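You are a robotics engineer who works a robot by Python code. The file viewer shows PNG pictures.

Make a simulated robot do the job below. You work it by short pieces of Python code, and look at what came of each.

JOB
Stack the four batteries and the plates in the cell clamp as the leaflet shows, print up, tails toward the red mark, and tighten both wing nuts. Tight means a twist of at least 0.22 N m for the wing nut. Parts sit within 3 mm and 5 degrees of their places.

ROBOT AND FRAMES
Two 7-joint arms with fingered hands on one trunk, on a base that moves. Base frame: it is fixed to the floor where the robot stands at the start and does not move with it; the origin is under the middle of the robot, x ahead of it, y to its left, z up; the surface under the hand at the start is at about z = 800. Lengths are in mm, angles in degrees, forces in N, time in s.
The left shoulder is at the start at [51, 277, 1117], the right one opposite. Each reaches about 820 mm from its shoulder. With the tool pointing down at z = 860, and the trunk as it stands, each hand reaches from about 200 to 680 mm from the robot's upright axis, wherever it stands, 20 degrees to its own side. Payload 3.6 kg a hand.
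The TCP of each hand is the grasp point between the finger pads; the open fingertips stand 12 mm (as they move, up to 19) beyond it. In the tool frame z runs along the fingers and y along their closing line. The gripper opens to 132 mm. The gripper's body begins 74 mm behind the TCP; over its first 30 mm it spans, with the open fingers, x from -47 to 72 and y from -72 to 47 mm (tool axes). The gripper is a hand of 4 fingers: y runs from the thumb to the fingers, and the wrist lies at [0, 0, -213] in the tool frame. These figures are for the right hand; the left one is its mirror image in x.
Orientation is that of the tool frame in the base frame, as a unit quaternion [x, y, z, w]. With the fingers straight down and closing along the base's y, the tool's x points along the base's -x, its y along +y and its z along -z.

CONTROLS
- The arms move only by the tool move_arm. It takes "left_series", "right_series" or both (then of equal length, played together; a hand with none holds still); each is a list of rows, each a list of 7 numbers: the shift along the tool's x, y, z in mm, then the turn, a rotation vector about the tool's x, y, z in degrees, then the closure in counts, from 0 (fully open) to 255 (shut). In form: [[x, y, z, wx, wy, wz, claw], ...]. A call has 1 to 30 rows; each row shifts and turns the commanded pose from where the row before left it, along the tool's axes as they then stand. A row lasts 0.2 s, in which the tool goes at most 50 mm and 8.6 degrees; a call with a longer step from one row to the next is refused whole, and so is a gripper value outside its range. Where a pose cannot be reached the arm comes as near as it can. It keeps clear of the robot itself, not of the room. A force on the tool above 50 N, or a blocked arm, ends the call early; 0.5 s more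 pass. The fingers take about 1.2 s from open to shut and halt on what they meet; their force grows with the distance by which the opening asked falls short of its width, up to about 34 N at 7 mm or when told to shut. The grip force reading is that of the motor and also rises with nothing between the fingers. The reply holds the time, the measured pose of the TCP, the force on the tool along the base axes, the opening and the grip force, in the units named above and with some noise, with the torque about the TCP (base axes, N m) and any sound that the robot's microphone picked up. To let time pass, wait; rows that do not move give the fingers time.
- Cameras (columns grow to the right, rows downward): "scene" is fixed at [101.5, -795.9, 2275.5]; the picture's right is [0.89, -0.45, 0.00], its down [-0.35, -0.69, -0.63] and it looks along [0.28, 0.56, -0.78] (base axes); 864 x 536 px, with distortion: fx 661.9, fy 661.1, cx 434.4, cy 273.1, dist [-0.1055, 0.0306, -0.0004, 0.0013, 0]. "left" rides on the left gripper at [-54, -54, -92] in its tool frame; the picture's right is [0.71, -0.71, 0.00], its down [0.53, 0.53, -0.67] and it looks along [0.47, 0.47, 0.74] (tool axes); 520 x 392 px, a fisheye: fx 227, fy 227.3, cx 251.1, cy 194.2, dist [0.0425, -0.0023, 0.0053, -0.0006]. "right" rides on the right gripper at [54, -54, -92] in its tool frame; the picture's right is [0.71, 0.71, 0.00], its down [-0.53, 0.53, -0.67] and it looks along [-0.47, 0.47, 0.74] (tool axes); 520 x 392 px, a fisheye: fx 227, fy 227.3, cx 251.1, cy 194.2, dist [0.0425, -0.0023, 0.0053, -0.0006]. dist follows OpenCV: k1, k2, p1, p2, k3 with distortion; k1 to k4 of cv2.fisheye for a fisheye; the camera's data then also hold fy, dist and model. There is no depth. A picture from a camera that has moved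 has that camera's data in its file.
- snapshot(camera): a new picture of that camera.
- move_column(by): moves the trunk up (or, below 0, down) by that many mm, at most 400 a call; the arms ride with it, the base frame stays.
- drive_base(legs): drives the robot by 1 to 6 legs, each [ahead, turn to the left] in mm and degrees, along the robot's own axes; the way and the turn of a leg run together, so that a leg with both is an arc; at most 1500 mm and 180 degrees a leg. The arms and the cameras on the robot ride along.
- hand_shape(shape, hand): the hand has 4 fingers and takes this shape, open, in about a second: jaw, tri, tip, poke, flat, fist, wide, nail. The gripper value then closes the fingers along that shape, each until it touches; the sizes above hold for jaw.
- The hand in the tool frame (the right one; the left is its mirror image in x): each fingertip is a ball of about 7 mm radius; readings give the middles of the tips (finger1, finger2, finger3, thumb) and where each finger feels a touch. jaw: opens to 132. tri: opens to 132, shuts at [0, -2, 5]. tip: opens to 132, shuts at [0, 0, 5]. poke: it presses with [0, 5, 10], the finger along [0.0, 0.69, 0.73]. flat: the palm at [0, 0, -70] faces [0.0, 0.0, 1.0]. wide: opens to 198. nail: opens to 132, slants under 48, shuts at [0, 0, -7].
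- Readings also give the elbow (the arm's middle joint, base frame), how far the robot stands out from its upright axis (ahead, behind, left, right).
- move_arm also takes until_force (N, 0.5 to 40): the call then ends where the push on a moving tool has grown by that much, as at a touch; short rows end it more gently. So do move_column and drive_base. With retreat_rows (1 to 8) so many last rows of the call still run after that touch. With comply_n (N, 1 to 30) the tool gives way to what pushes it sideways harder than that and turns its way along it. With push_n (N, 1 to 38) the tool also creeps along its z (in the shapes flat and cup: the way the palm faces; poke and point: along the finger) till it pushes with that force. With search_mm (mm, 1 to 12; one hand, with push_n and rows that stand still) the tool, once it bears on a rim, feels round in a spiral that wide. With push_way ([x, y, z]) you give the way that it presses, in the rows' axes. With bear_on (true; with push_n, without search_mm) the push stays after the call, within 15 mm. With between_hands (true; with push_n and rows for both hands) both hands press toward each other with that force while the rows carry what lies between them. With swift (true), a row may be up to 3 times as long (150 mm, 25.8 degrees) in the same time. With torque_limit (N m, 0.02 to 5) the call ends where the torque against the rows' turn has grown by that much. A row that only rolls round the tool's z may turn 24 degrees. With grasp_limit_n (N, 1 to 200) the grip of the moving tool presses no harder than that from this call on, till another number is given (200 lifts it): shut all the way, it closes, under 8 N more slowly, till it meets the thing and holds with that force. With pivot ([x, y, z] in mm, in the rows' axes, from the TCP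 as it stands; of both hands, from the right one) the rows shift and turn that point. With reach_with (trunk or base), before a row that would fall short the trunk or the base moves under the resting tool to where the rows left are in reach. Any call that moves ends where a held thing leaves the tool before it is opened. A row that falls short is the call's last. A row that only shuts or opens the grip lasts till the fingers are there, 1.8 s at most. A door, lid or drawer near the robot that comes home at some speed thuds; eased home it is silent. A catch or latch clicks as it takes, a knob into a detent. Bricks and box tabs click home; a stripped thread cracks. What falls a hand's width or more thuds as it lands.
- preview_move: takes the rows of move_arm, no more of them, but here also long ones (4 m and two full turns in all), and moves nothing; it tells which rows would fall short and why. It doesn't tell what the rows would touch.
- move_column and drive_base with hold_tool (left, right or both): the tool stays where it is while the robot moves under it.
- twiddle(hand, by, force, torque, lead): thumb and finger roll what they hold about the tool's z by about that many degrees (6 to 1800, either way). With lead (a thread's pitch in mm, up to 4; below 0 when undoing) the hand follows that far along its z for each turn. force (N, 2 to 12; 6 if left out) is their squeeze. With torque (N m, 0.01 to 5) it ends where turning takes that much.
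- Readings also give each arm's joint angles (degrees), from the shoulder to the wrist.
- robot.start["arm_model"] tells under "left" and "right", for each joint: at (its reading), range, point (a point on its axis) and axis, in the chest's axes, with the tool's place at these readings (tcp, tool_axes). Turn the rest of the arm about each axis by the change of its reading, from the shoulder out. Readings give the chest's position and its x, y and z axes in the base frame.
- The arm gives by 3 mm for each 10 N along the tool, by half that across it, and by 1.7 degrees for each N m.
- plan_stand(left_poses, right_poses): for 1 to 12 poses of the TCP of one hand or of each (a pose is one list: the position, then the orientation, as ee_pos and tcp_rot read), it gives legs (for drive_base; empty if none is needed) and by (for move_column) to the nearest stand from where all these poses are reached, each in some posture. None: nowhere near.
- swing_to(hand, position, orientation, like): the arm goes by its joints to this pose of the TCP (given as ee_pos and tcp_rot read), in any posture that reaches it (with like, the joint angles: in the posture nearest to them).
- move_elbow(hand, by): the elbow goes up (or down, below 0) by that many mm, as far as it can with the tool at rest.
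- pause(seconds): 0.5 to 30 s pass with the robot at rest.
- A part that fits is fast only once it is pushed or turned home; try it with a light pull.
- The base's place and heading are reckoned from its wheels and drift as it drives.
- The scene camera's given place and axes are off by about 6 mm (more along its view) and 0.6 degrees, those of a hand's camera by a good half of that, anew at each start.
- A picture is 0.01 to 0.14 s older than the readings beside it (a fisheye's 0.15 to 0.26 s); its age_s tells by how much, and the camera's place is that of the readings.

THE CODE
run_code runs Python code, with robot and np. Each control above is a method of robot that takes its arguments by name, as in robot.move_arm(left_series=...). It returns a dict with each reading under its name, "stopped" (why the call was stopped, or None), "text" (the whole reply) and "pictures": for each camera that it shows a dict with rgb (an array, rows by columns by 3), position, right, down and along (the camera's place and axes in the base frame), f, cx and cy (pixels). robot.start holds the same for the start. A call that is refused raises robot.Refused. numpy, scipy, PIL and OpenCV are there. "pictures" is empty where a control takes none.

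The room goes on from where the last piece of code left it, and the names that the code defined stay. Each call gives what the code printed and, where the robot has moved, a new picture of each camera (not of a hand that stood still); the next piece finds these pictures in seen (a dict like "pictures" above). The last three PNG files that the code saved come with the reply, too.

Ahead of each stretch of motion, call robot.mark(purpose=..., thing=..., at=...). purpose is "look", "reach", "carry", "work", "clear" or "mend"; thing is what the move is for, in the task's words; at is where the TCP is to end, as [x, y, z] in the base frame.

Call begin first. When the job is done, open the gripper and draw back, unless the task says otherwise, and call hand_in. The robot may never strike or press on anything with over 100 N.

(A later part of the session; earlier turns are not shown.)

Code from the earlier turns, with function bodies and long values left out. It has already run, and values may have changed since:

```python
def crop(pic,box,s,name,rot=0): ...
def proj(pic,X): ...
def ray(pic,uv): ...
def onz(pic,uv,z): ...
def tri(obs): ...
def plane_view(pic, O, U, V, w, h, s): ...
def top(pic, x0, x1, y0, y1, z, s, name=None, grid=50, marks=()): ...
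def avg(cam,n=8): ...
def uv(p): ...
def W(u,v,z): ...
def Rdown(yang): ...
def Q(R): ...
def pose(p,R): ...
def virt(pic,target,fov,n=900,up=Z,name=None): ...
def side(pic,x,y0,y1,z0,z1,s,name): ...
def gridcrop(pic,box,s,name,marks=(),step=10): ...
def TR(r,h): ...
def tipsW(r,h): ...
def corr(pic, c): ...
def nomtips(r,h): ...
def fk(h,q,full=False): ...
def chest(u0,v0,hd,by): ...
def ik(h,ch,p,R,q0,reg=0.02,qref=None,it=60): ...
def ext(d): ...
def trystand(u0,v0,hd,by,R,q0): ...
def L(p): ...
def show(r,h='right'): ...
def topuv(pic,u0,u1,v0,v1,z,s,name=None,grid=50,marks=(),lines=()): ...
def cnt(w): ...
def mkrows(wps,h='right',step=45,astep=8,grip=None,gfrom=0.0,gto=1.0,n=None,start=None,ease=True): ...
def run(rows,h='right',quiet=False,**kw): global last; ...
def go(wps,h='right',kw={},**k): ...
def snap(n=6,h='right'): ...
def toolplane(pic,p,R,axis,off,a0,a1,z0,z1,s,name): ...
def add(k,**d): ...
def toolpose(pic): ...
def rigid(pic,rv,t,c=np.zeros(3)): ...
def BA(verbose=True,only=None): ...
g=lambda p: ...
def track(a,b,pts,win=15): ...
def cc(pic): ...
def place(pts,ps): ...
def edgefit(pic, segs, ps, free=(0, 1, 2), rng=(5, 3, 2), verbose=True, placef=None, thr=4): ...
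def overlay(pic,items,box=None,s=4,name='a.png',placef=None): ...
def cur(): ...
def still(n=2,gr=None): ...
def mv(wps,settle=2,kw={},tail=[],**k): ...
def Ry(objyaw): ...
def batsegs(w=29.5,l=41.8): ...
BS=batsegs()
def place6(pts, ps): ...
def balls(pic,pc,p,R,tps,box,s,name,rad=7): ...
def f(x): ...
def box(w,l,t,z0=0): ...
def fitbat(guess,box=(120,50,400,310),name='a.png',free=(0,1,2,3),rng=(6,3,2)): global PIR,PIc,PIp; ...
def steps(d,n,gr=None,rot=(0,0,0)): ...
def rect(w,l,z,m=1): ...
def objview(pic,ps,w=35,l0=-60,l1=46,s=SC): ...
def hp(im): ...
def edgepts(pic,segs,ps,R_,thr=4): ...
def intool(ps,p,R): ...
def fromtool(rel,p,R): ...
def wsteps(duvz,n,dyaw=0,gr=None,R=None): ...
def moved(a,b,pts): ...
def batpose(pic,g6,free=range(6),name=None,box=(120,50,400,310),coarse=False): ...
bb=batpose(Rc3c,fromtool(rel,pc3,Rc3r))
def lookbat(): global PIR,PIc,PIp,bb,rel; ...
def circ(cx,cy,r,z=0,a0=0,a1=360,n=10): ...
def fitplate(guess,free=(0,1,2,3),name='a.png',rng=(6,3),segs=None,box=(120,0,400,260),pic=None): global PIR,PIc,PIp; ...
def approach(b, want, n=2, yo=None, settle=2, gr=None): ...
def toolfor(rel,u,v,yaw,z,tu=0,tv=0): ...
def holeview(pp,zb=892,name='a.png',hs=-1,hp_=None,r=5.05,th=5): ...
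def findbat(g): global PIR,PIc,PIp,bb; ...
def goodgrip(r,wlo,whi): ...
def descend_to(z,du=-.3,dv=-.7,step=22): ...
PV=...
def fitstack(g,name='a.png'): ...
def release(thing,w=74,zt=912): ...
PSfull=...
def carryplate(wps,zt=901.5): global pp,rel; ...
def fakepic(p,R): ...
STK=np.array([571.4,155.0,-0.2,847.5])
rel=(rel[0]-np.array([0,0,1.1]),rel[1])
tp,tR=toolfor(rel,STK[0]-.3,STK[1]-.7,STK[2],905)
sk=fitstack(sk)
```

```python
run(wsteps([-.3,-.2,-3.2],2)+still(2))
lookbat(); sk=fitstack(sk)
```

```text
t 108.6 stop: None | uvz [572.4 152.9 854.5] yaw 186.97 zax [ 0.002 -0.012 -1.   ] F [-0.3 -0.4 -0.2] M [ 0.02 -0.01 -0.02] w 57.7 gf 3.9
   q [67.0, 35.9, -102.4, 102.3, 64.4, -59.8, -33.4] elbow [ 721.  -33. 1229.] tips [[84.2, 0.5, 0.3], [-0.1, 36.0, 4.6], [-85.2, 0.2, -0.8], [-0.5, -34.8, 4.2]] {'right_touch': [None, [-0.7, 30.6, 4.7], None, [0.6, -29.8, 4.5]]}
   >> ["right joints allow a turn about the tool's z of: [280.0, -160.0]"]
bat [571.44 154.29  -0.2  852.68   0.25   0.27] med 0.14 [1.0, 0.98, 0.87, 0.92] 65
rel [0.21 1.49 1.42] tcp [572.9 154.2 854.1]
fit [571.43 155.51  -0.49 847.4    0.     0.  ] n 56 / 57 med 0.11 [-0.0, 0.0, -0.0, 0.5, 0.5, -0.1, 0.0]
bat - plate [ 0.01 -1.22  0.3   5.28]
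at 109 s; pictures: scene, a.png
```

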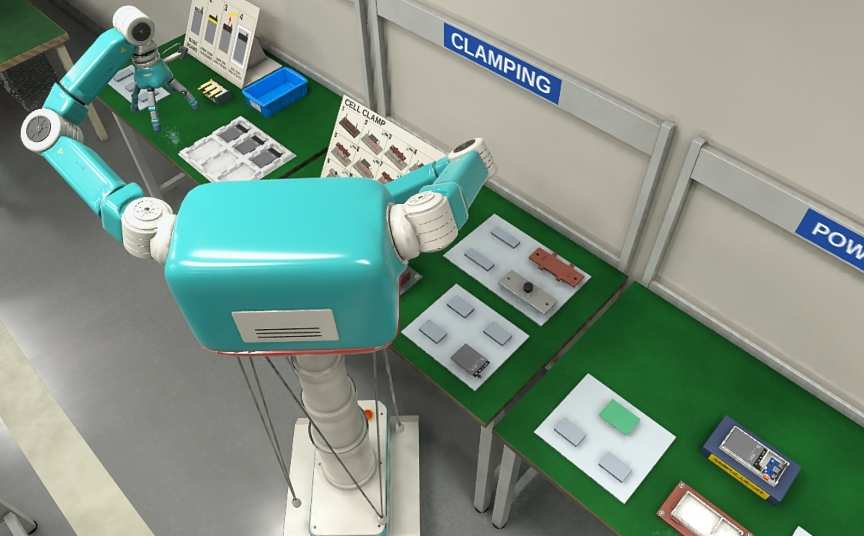

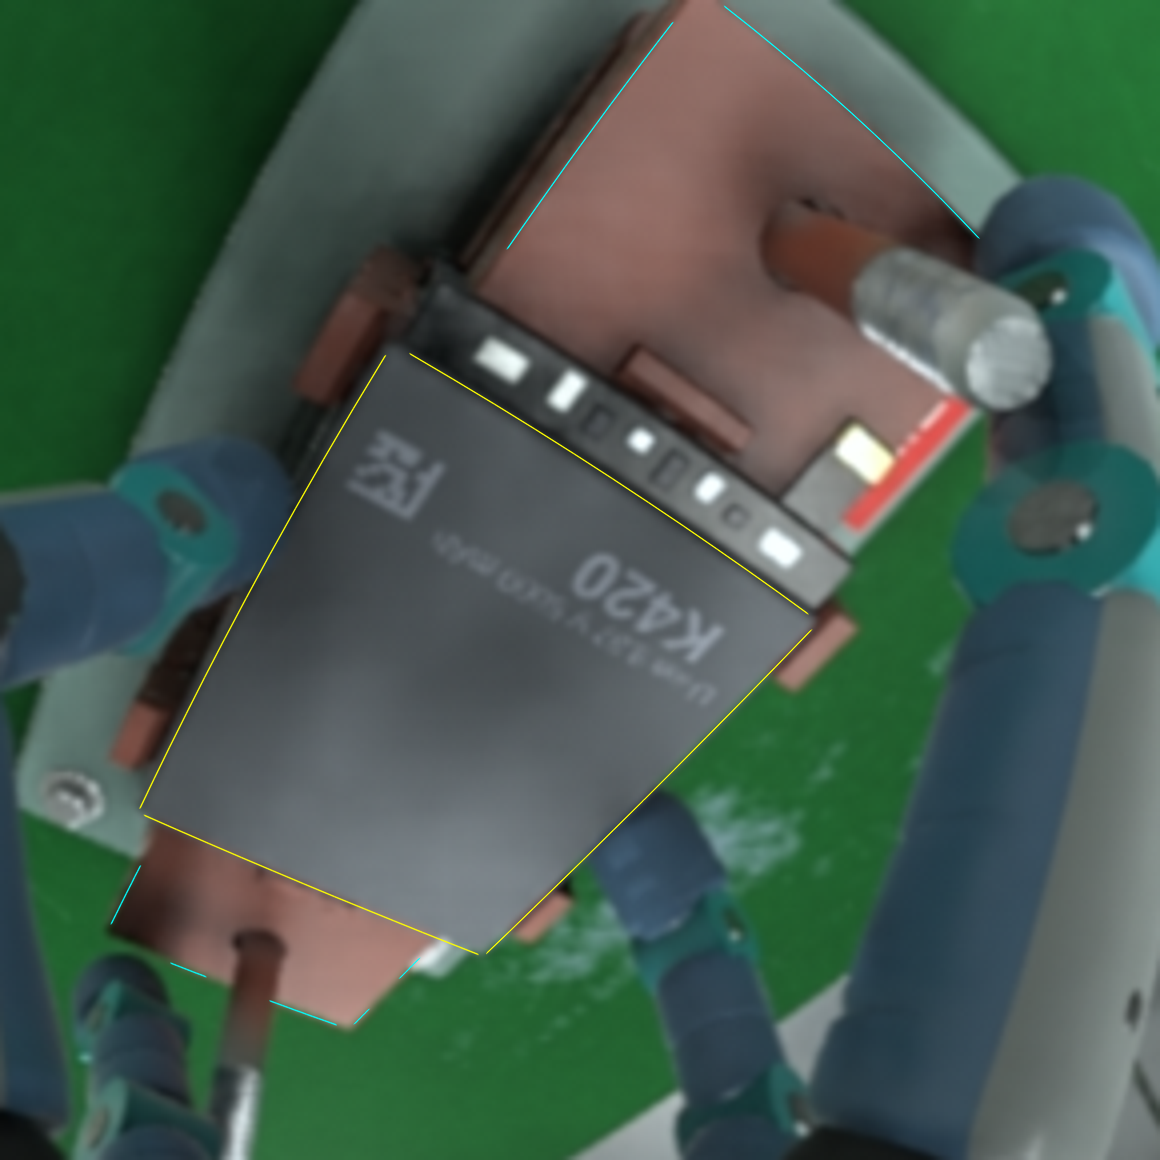

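```python
release('third battery')
pic,_,_=snap(5);PIc=cc(pic);PIp,PIR=toolpose(pic)
b3=batpose(PIc,bb,free=(0,1,2,3),name='a.png',box=(150,20,400,270))
print(uv(PIp))
for yo in (-14,):
    rows=mkrows([(W(640,60,925),None),(W(800,-130,905),None),(W(905,-197,866),Ry(1.0)),(W(905,-197,826),Ry(1.0))],start=(PIp,PIR),step=45,grip=cnt(70))
    print(len(rows),robot.preview_move(right_series=rows)['text'])
```

```text
t 111.0 stop: None | uvz [572.5 155.4 912.8] yaw 186.97 zax [ 0.002 -0.012 -1.   ] F [ 0.2 -0.4  0.7] M [ 0.05 -0.02  0.  ] w 73.7 gf 0.0
   q [72.4, 40.2, -100.1, 110.5, 68.7, -63.7, -31.5] elbow [ 734.  -37. 1268.] tips [[95.9, 0.9, -9.4], [-0.3, 43.1, 5.2], [-97.1, 0.2, -9.8], [-0.1, -43.8, 4.1]] {}
   >> ["right joints allow a turn about the tool's z of: [250.0, -150.0]"]
bat [570.35 154.42  -0.08 857.99   0.25   0.27] med 0.1 [0.97, 0.96, 0.93, 0.94] 90
[572.25287858 153.20354184 912.62344402]
15 every row is in reach
right fingertips at the last pose, as now bent (base frame): [[928.0, 18.0, 834.0], [875.0, 109.0, 820.0], [908.0, 210.0, 836.0], [962.0, 118.0, 820.0]]
at 111 s; pictures: scene, right, a.png
```

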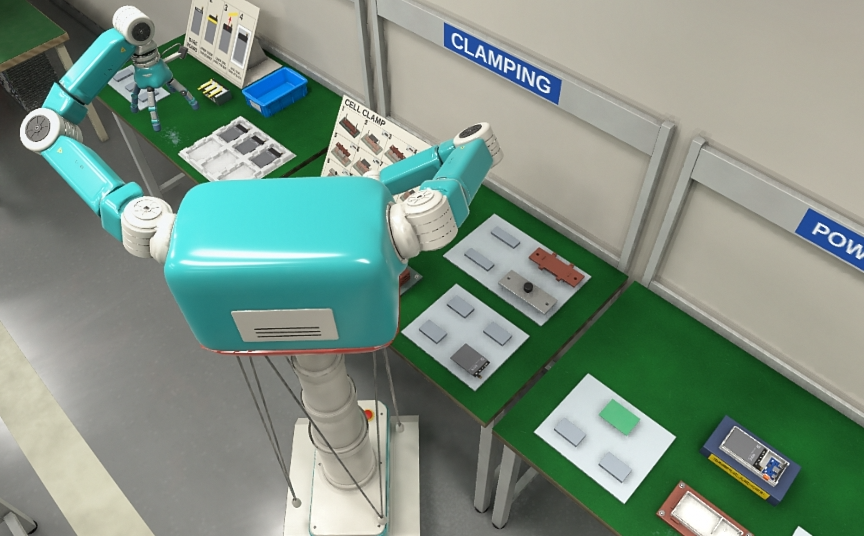

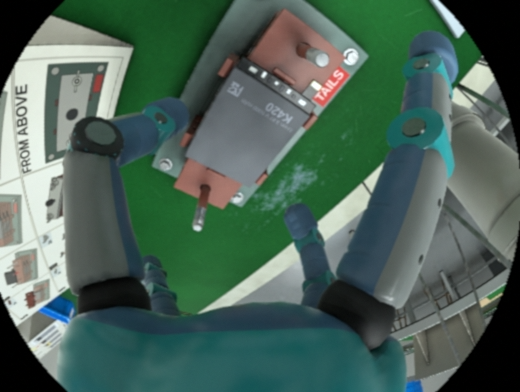

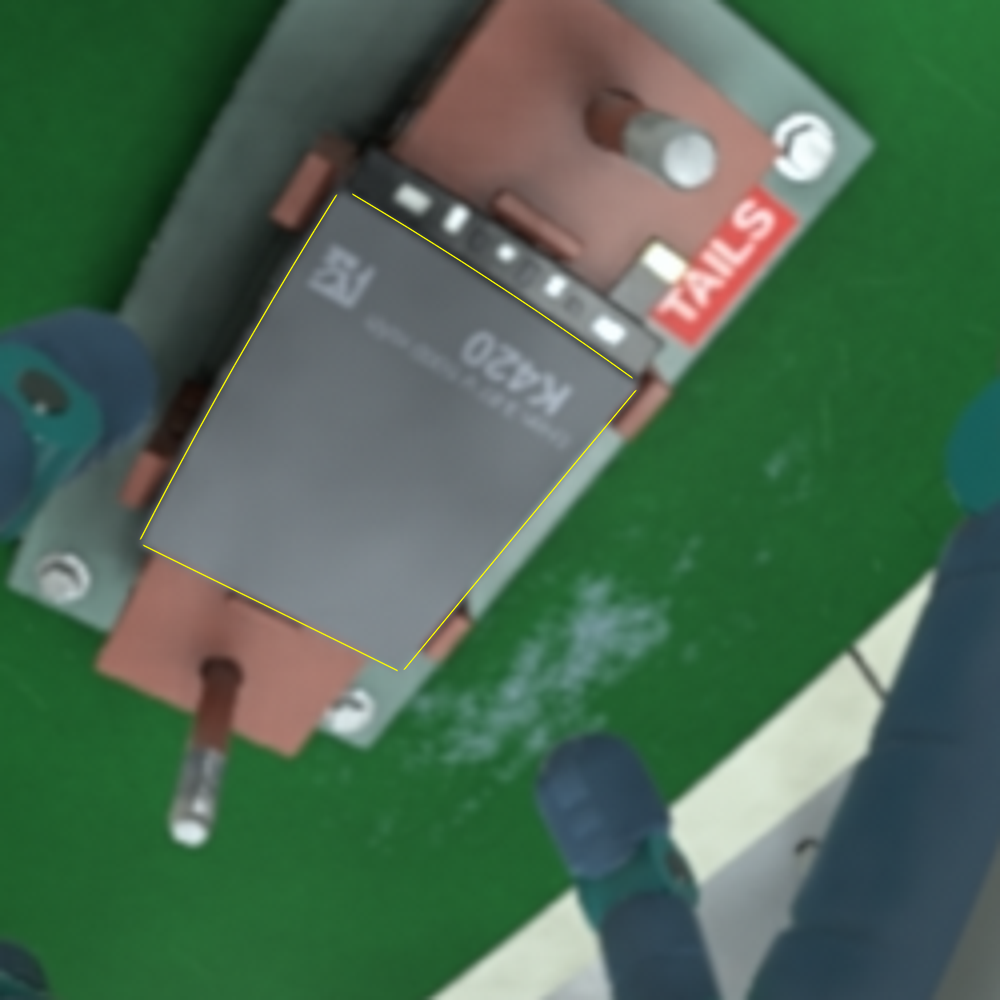

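```python
s_=edgefit(PIc,PV,np.r_[sk,0,0],free=(0,1),placef=place6,rng=(6,3),verbose=False)
s_=edgefit(PIc,PV,s_,free=(0,1,2,3),placef=place6,rng=(2,2))
b3f=batpose(PIc,b3,free=range(6))
overlay(PIc,[(BS,b3f),(PV,s_)],(150,0,400,250),5,'a.png',place6)
print(b3f-s_)
```

```text
fit [570.73 154.87  -0.61 846.99   0.     0.  ] n 42 / 57 med 0.11 [-0.0, -0.1, 0.0, None, None, 0.0, None]
bat [570.36 154.43  -0.07 857.97   0.18   0.39] med 0.12 [0.97, 0.96, 0.93, 0.94] 90
[-0.37160755 -0.4371901   0.54696166 10.97940291  0.1787807   0.39476658]
at 111 s; pictures: a.png
```

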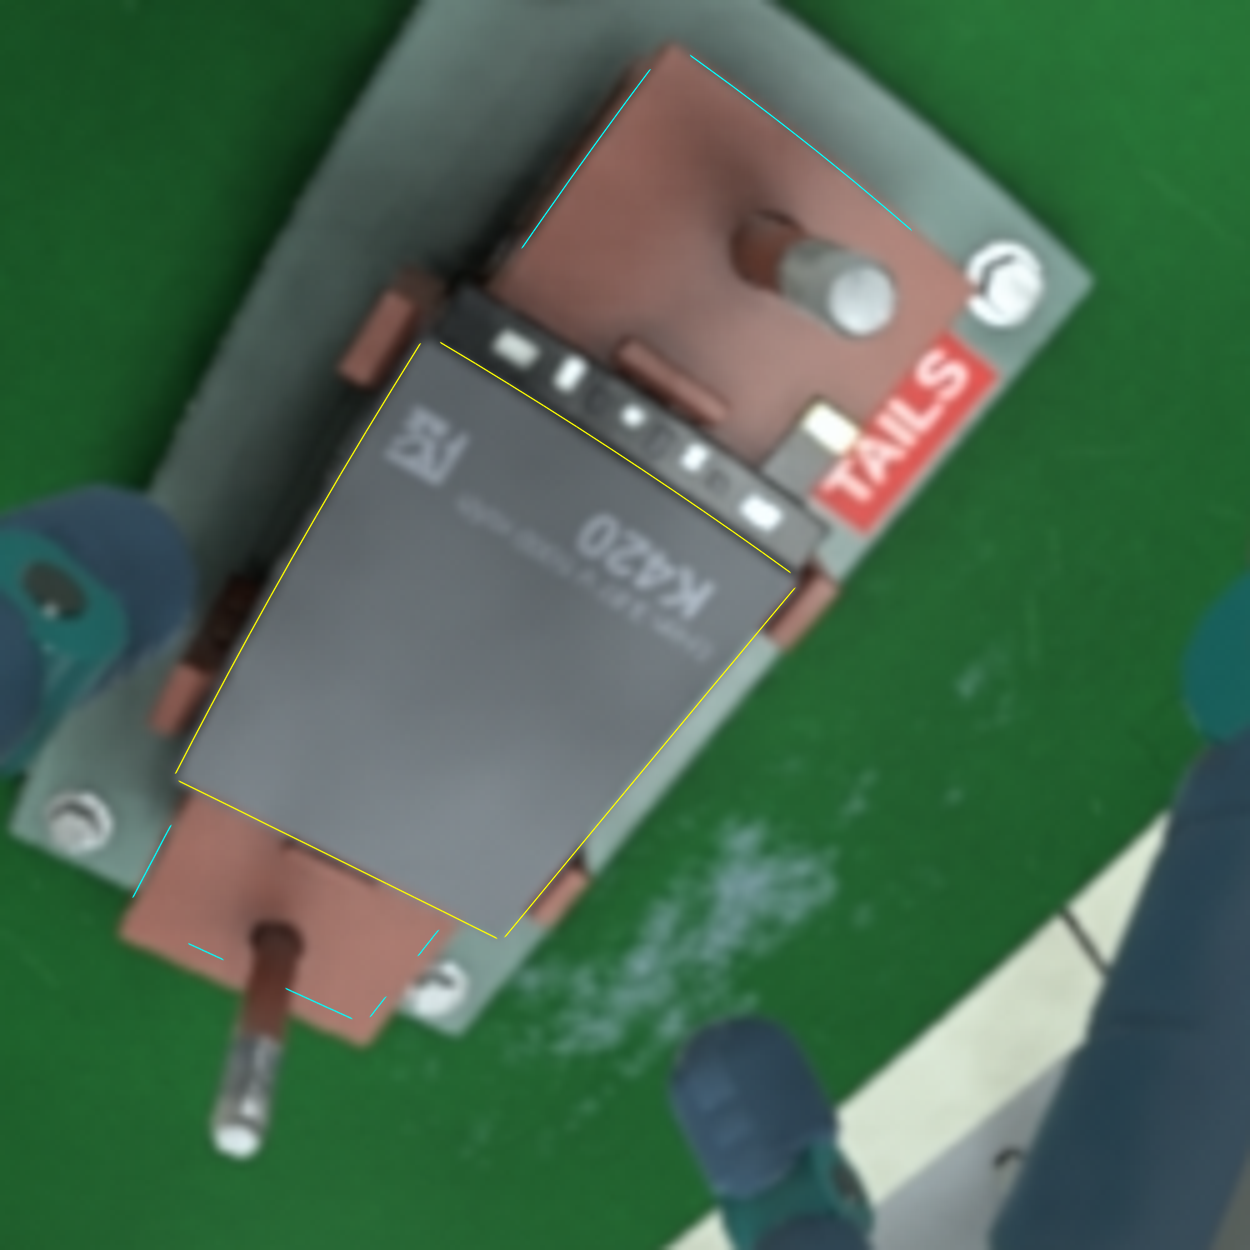

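```python
s_=edgefit(PIc,PV,np.r_[570.5,155.3,-.5,852.7,0,0],free=(0,1,2,3),placef=place6,rng=(3,2,2))
print(b3f-s_)
pic,_,_=snap(5);PIc=cc(pic);PIp,PIR=toolpose(pic)
b3=batpose(PIc,bb,free=(0,1,2,3));print(uv(PIp),pic.get('age_s'))
```

```text
fit [570.97 155.58  -0.36 852.37   0.     0.  ] n 56 / 57 med 0.19 [0.0, -0.0, -0.4, 0.6, 1.0, -0.0, -0.1]
[-0.61458821 -1.14736865  0.29510616  5.6075997   0.1787807   0.39476658]
bat [570.37 154.39  -0.1  858.01   0.25   0.27] med 0.1 [0.96, 0.96, 0.93, 0.94] 90
[572.25287858 153.20354184 912.62344402] 0.243
at 111 s; pictures: none, as the robot has not moved
```

```python
robot.mark(purpose='reach',thing='third plate',at=L(W(905,-197,826)))
mv([(W(640,60,925),None),(W(800,-130,905),None),(W(905,-197,866),Ry(1.0))],step=45,grip=cnt(70))
pic,_,_=snap(5)
pp=fitplate([905,-198,1,823],pic=pic,segs=PSfull,rng=(10,6,3))
```

```text
t 114.1 stop: None | uvz [ 905.  -197.2  865.9] yaw 186.16 zax [-0.003  0.001 -1.   ] F [0.1 0.4 0.1] M [0. 0. 0.] w 70.4 gf 0.0
   q [51.2, 82.6, -105.1, 73.6, 115.1, -36.9, -132.1] elbow [ 738. -279. 1304.] tips [[95.9, 0.9, -9.4], [-0.1, 41.3, 5.8], [-97.1, 0.2, -9.8], [-0.3, -42.6, 4.8]] {}
   >> ["right joints allow a turn about the tool's z of: [330.0, -40.0]"]
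   cam-derived [ 904.5 -198.2  865.4] 186.18
fit [ 904.86 -198.61    1.24  822.15    0.      0.  ] n 139 / 141 med 0.1 [0.1, 0.0, -0.1, -0.0, -0.0, -0.2, -0.1, 0.0, 0.2, 0.2, 0.4, 0.4, 0.4, 0.3, 0.3, 0.3, 0.0, 0.2, 0.2, 0.1, -0.1, 0.1, 0.4]
in tool [ 0.29 -0.56 43.28] rel yaw -14.46
at 114 s; pictures: scene, right, a.png
```

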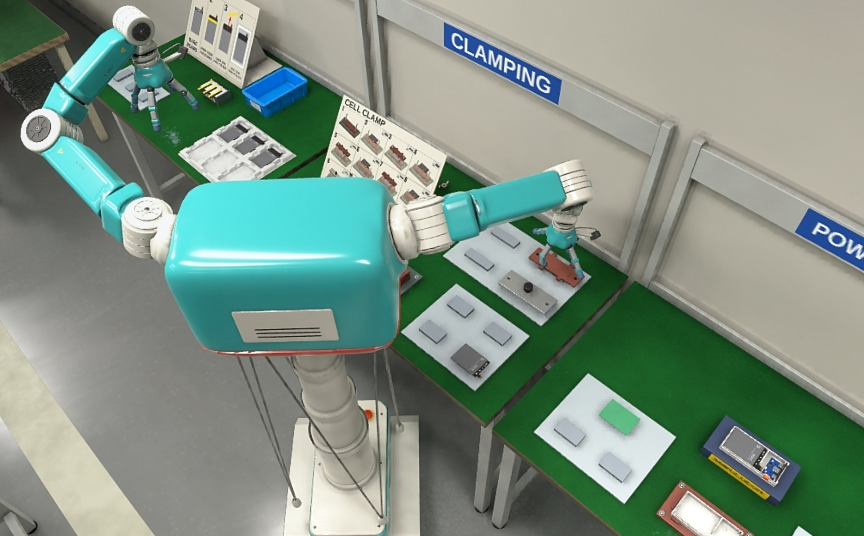

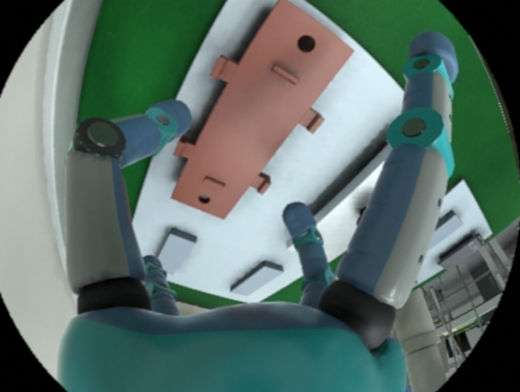

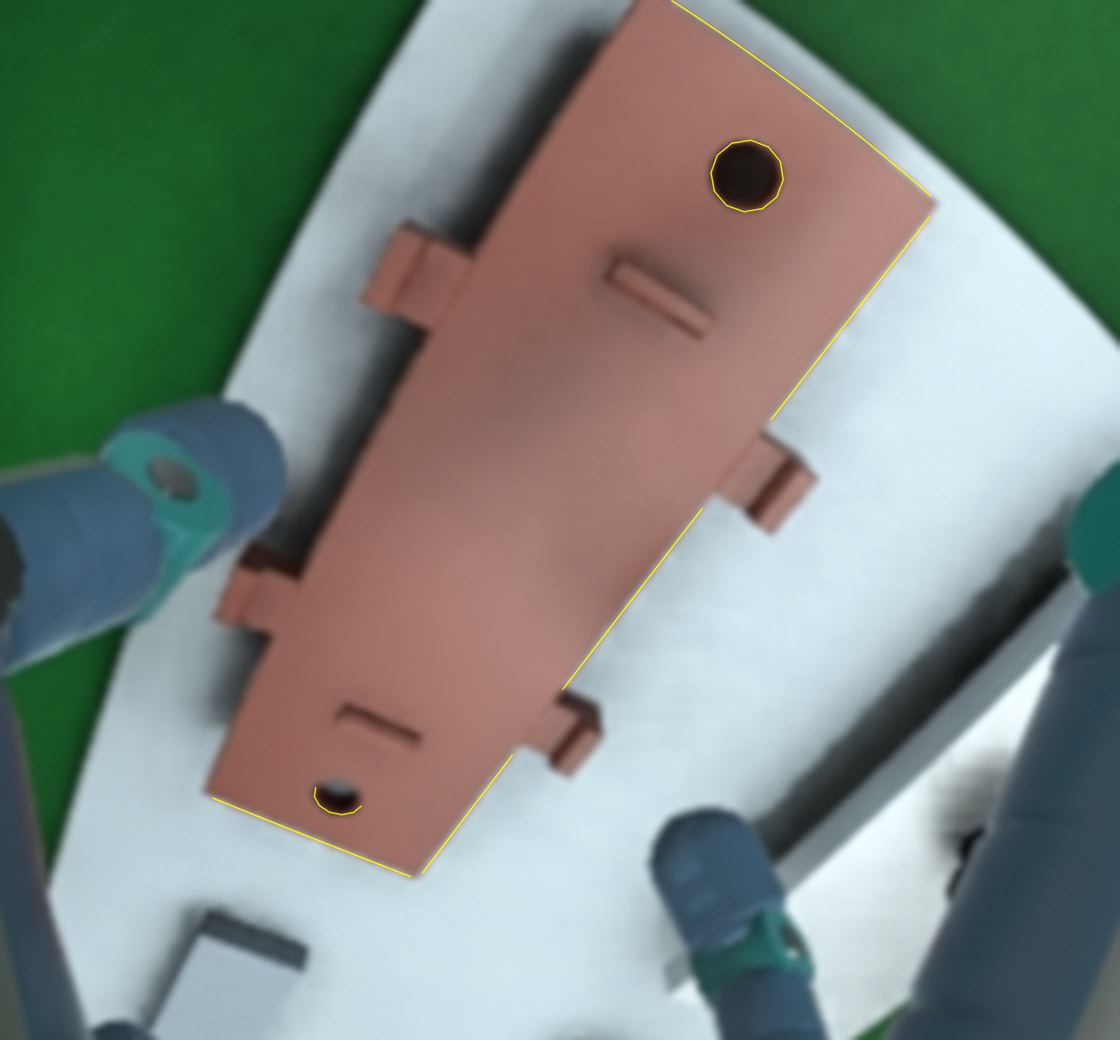

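```python
approach(pp,[0,2.3,2.0]); pp=fitplate(pp[:4],pic=snap(5)[0])
```

```text
t 115.4 stop: None | uvz [ 907.2 -197.5  825. ] yaw 186.49 zax [ 0.002  0.005 -1.   ] F [0.  0.6 0.1] M [-0.02  0.04 -0.02] w 70.4 gf 0.0
   q [45.6, 75.4, -103.4, 64.3, 120.1, -34.4, -138.0] elbow [ 736. -267. 1268.] tips [[95.9, 0.9, -9.4], [-0.1, 41.3, 5.8], [-97.1, 0.2, -9.8], [-0.3, -42.6, 4.8]] {}
   >> ["right joints allow a turn about the tool's z of: [330.0, -30.0]"]
fit [ 905.47 -199.09    1.14  822.26    0.      0.  ] n 116 / 117 med 0.1 [0.1, 0.2, -0.1, -0.0, -0.1, -0.4, -0.1, 0.1, -0.1, 0.1, 0.3, 0.4, 0.3, 0.0, 0.1, -0.1, -0.2, 0.4, 0.1, 0.2, 0.1, 0.1, 0.4]
in tool [-0.19  2.13  1.61] rel yaw -14.09
at 115 s; pictures: scene, right, a.png
```

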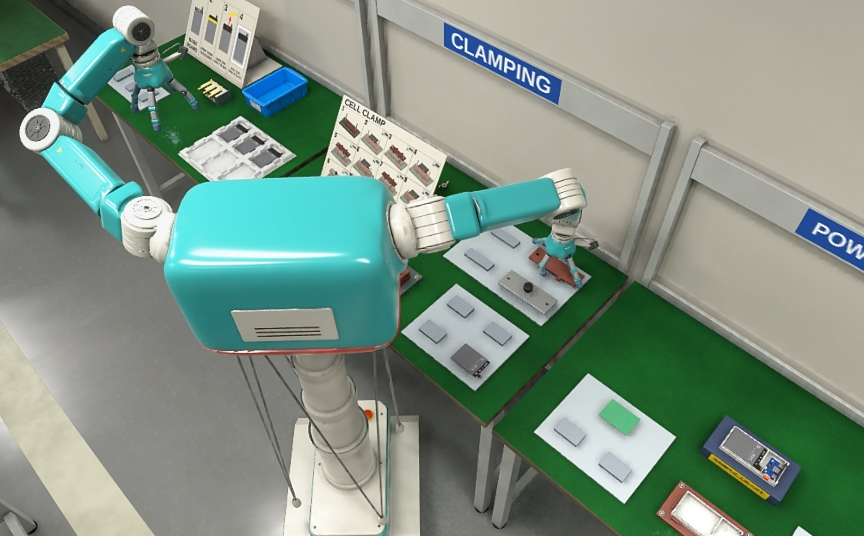

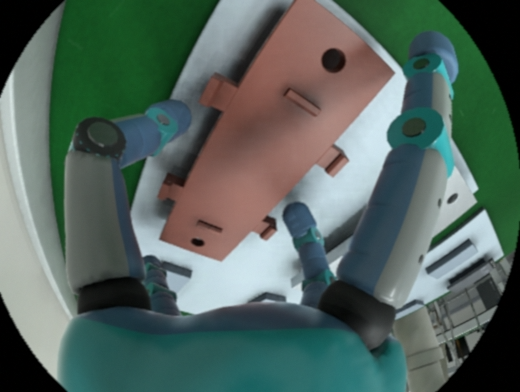

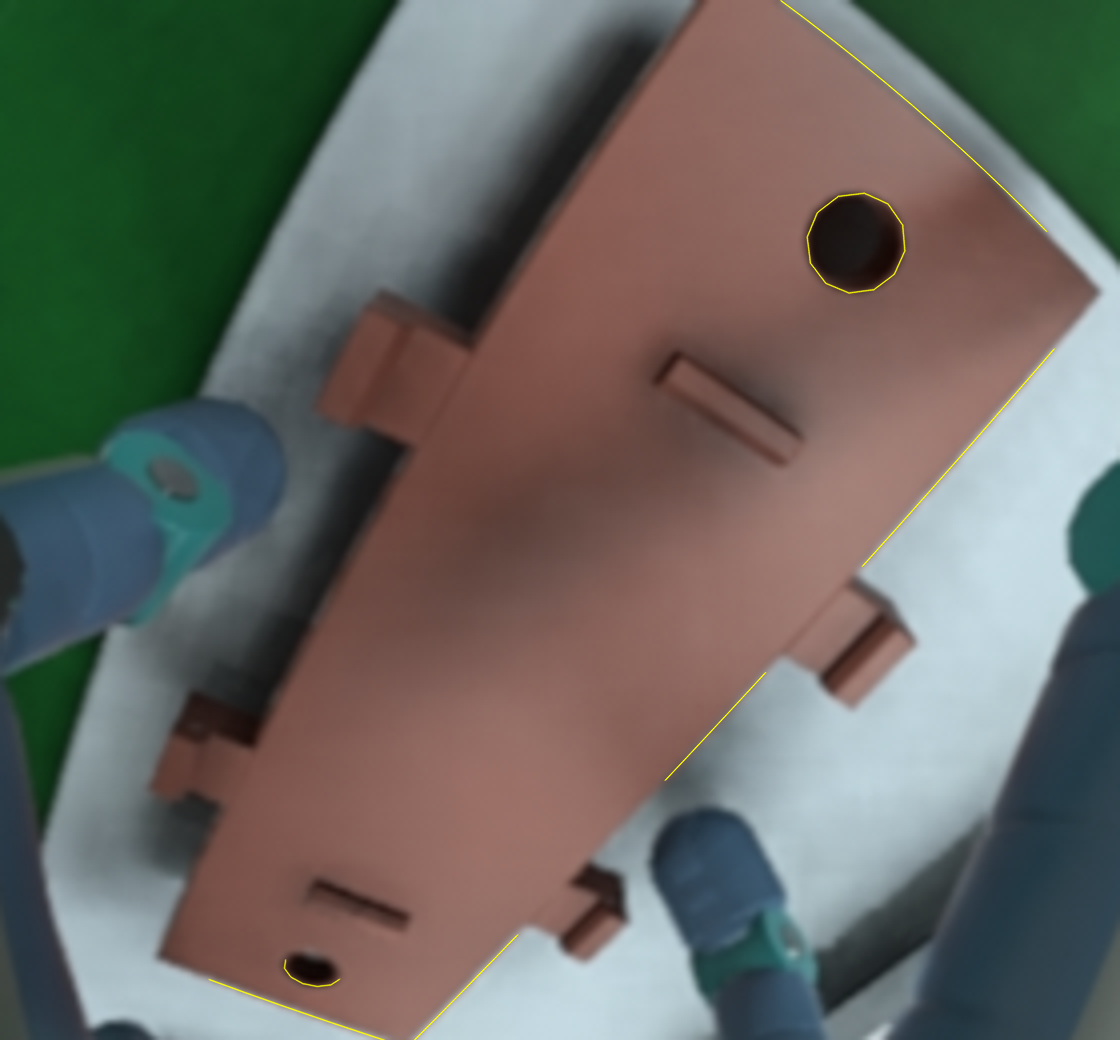

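```python
rel=intool(pp,PIp,PIR)
r=run(still(1,255)+still(1,255),grasp_limit_n=3.5)
ok=goodgrip(r,45,52);print(ok)
if ok:
    robot.mark(purpose='carry',thing='third plate',at=L(W(571.3,155.4,866)))
    run(wsteps([0,0,6],1)+wsteps([0,0,14],1)+still(2))
    pic,_,_=snap(5);p,R=toolpose(pic)
    pp=fitplate(fromtool(rel,p,R),free=range(6),pic=pic);rel=intool(pp,PIp,PIR)
```

```text
t 117.1 stop: None | uvz [ 907.1 -197.7  825.1] yaw 186.49 zax [ 0.003  0.004 -1.   ] F [ 0.  -0.5 -0.2] M [ 0.01 -0.03 -0.01] w 47.5 gf 3.5
   q [45.6, 75.4, -103.4, 64.3, 120.0, -34.4, -137.9] elbow [ 739. -267. 1269.] tips [[89.6, -0.3, -4.4], [-0.2, 31.1, 4.3], [-89.5, 0.0, -3.3], [-0.2, -30.4, 5.7]] {'right_touch': [None, [-1.3, 26.1, 5.1], None, [0.6, -25.8, 5.5]]}
   >> ["right joints allow a turn about the tool's z of: [330.0, -30.0]"]
True
t 118.1 stop: None | uvz [ 906.4 -197.2  845.2] yaw 186.49 zax [ 0.003  0.004 -1.   ] F [ 0.4 -0.4 -0.5] M [ 0.02 -0.02 -0.01] w 47.2 gf 3.7
   q [47.9, 78.7, -104.0, 68.6, 117.6, -35.2, -135.4] elbow [ 740. -274. 1286.] tips [[85.6, -0.5, -2.0], [-0.2, 31.1, 4.3], [-85.6, -0.4, -2.1], [-0.2, -30.4, 5.7]] {'right_touch': [[83.7, 0.3, 3.8], [-1.7, 26.8, 4.3], [-80.1, -0.6, 0.3], [1.1, -25.7, 5.8]]}
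   >> ["right joints allow a turn about the tool's z of: [330.0, -40.0]"]
fit [ 905.88 -198.35    0.02  842.33    1.26   -0.19] n 113 / 117 med 0.17 [-0.0, 0.0, 0.0, 0.2, -0.2, 0.2, -0.8, 0.6, 0.6, -0.3, 0.1, 0.3, 0.6, 0.5, 0.3, 1.0, 0.4, 0.5, 0.4, 0.5, 0.2, 0.2, 0.4]
in tool [0.17 1.38 1.1 ] rel yaw -12.94
at 118 s; pictures: scene, right, a.png
```

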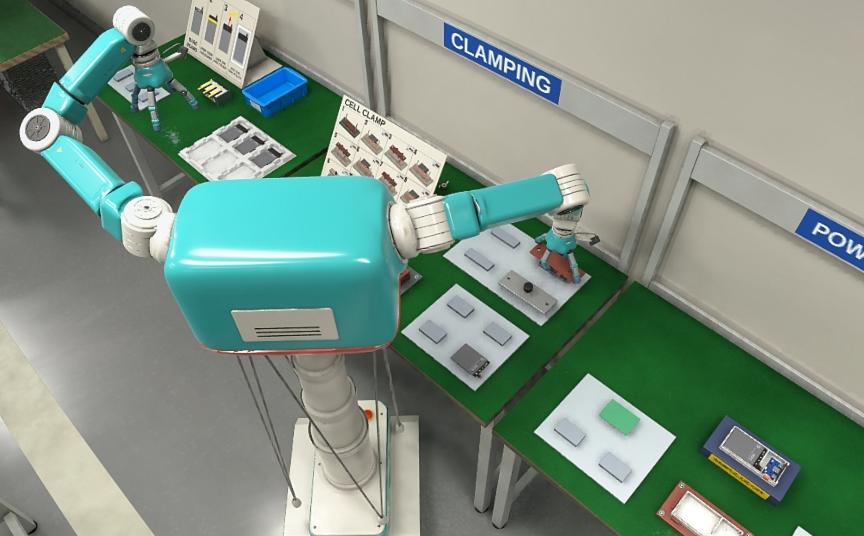

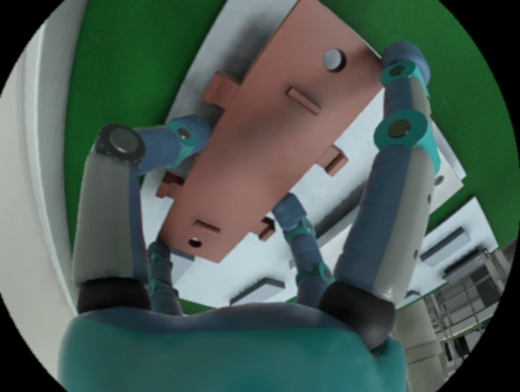

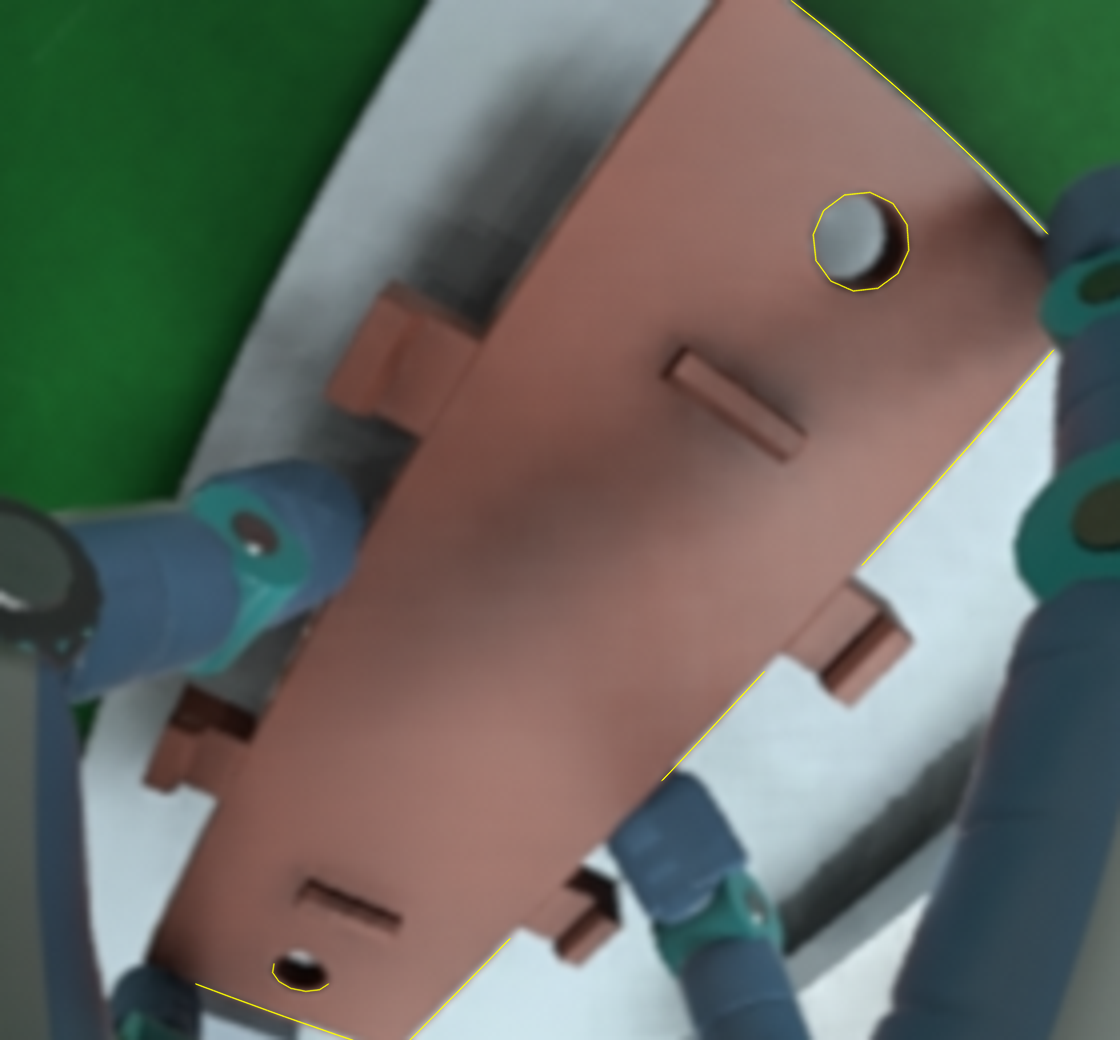

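```python
carryplate([W(880,-170,885),W(730,-10,915),W(630,80,917)])
```

```text
t 121.6 stop: None | uvz [570.8 156.5 904.2] yaw 186.65 zax [-0.004 -0.014 -1.   ] F [ 0.1  0.2 -0.9] M [-0.02  0.03 -0.01] w 47.0 gf 3.7
   q [74.4, 38.9, -103.3, 109.3, 69.7, -60.7, -30.5] elbow [ 733.  -25. 1271.] tips [[85.6, -0.5, -2.0], [-0.2, 31.1, 4.3], [-85.6, -0.4, -2.1], [-0.2, -30.4, 5.7]] {'right_touch': [None, [-0.4, 25.4, 5.4], [-79.9, -0.8, 1.4], [1.1, -25.4, 6.3]]}
   >> ["right joints allow a turn about the tool's z of: [250.0, -150.0]"]
   cam-derived [570.5 154.9 904.4] 186.69
fit [568.75 155.14  -0.14 902.21   0.86   1.31] n 113 / 117 med 0.1 [0.1, -0.0, -0.0, 0.1, 0.0, -0.3, 0.1, 0.5, -0.1, -0.1, 0.1, 0.2, 0.1, -0.2, 0.6, -0.0, -0.2, 0.4, 0.3, 0.6, 0.3, 0.3, 0.6]
in tool [0.13 1.79 2.18] rel yaw -12.57
fit [571.53 155.6    0.28 822.     0.     0.  ] n 40 / 50 med 0.1 [-0.0]
hole [568.57  88.85 901.21]
at 122 s; pictures: scene, right, b.png, a.png
```

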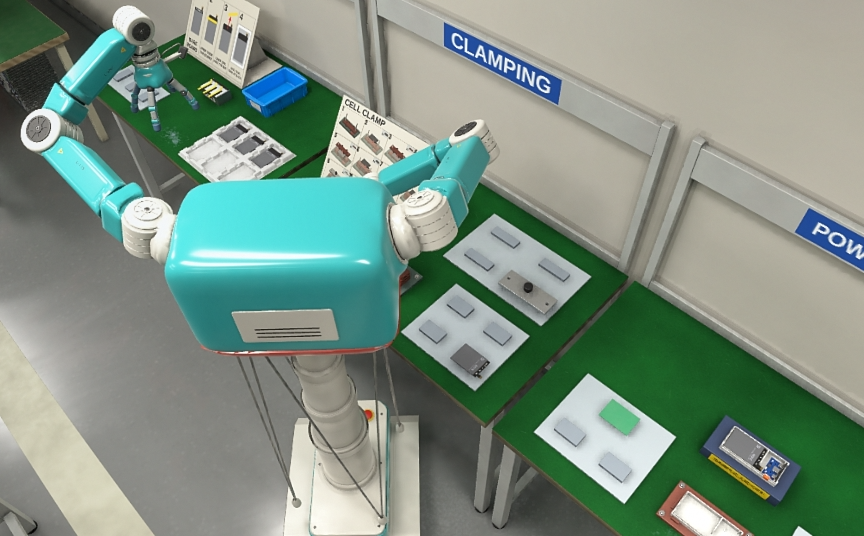

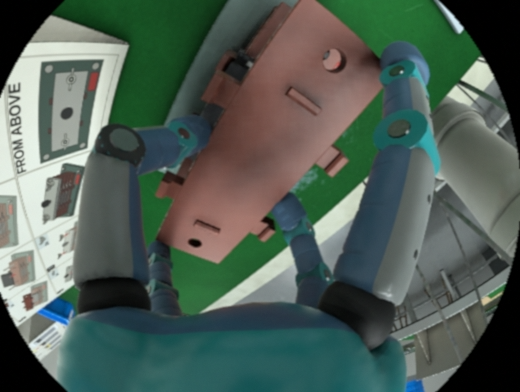

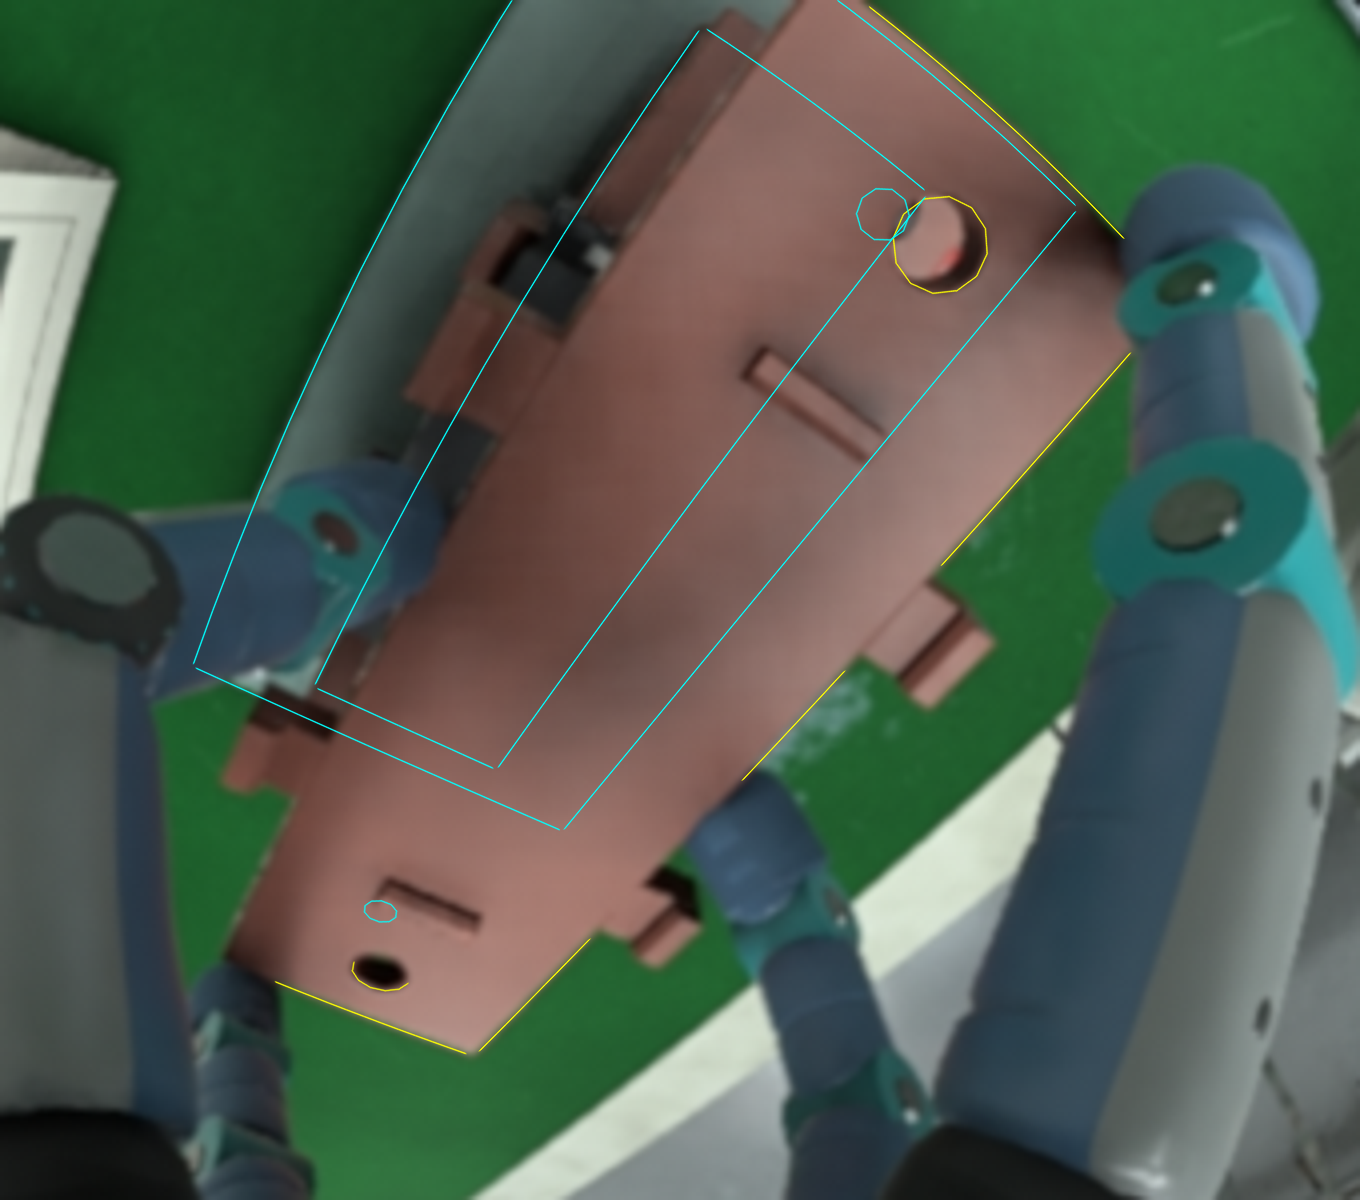

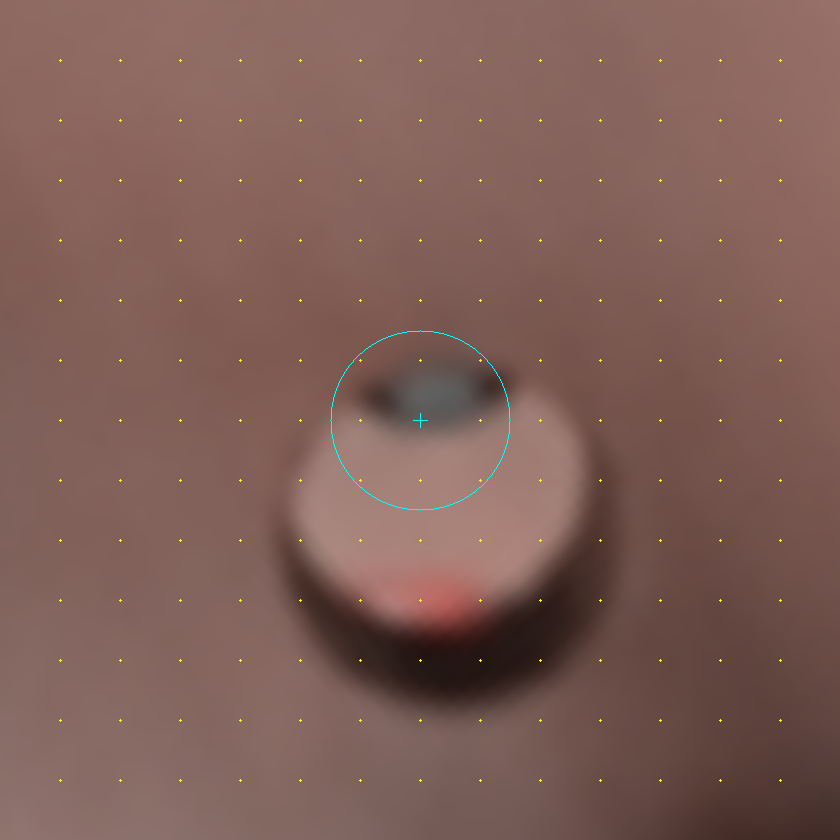

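```python
run(wsteps([2.75,0.2,-2],1,dyaw=.4)+wsteps([0,0,-16],4)+still(2),until_force=2.5)
pic,_,_=snap(5);p,R=toolpose(pic)
pp=fitplate(fromtool(rel,p,R),free=range(6),pic=pic,rng=(3,))
```

```text
t 123.1 stop: None | uvz [573.8 155.4 886.9] yaw 187.22 zax [-0.003 -0.015 -1.   ] F [ 0.2  0.2 -1. ] M [ 0.01  0.01 -0.02] w 47.0 gf 3.9
   q [72.5, 37.7, -104.2, 106.5, 68.3, -59.3, -31.9] elbow [ 730.  -25. 1260.] tips [[85.6, -0.5, -2.0], [-0.2, 32.4, 6.3], [-85.6, -0.4, -2.1], [-0.1, -29.7, 4.8]] {'right_touch': [None, [-1.0, 27.3, 5.9], [-79.9, -0.7, 1.4], [0.3, -25.0, 5.1]]}
   >> ["right joints allow a turn about the tool's z of: [270.0, -160.0]"]
fit [571.7  154.25  -0.32 882.62   0.89  -1.07] n 106 / 117 med 0.13 [0.0, -0.2, 0.0, -0.0, -0.3, 0.5, 0.7, -0.5, -0.1, 0.4, -0.0, -0.3, -0.6, 0.6, 0.7, -0.0, -0.6, -0.2, -0.1, 1.1, -0.4, -1.1, -0.2]
in tool [0.95 2.41 1.71] rel yaw -11.91
at 123 s; pictures: scene, right, a.png
```

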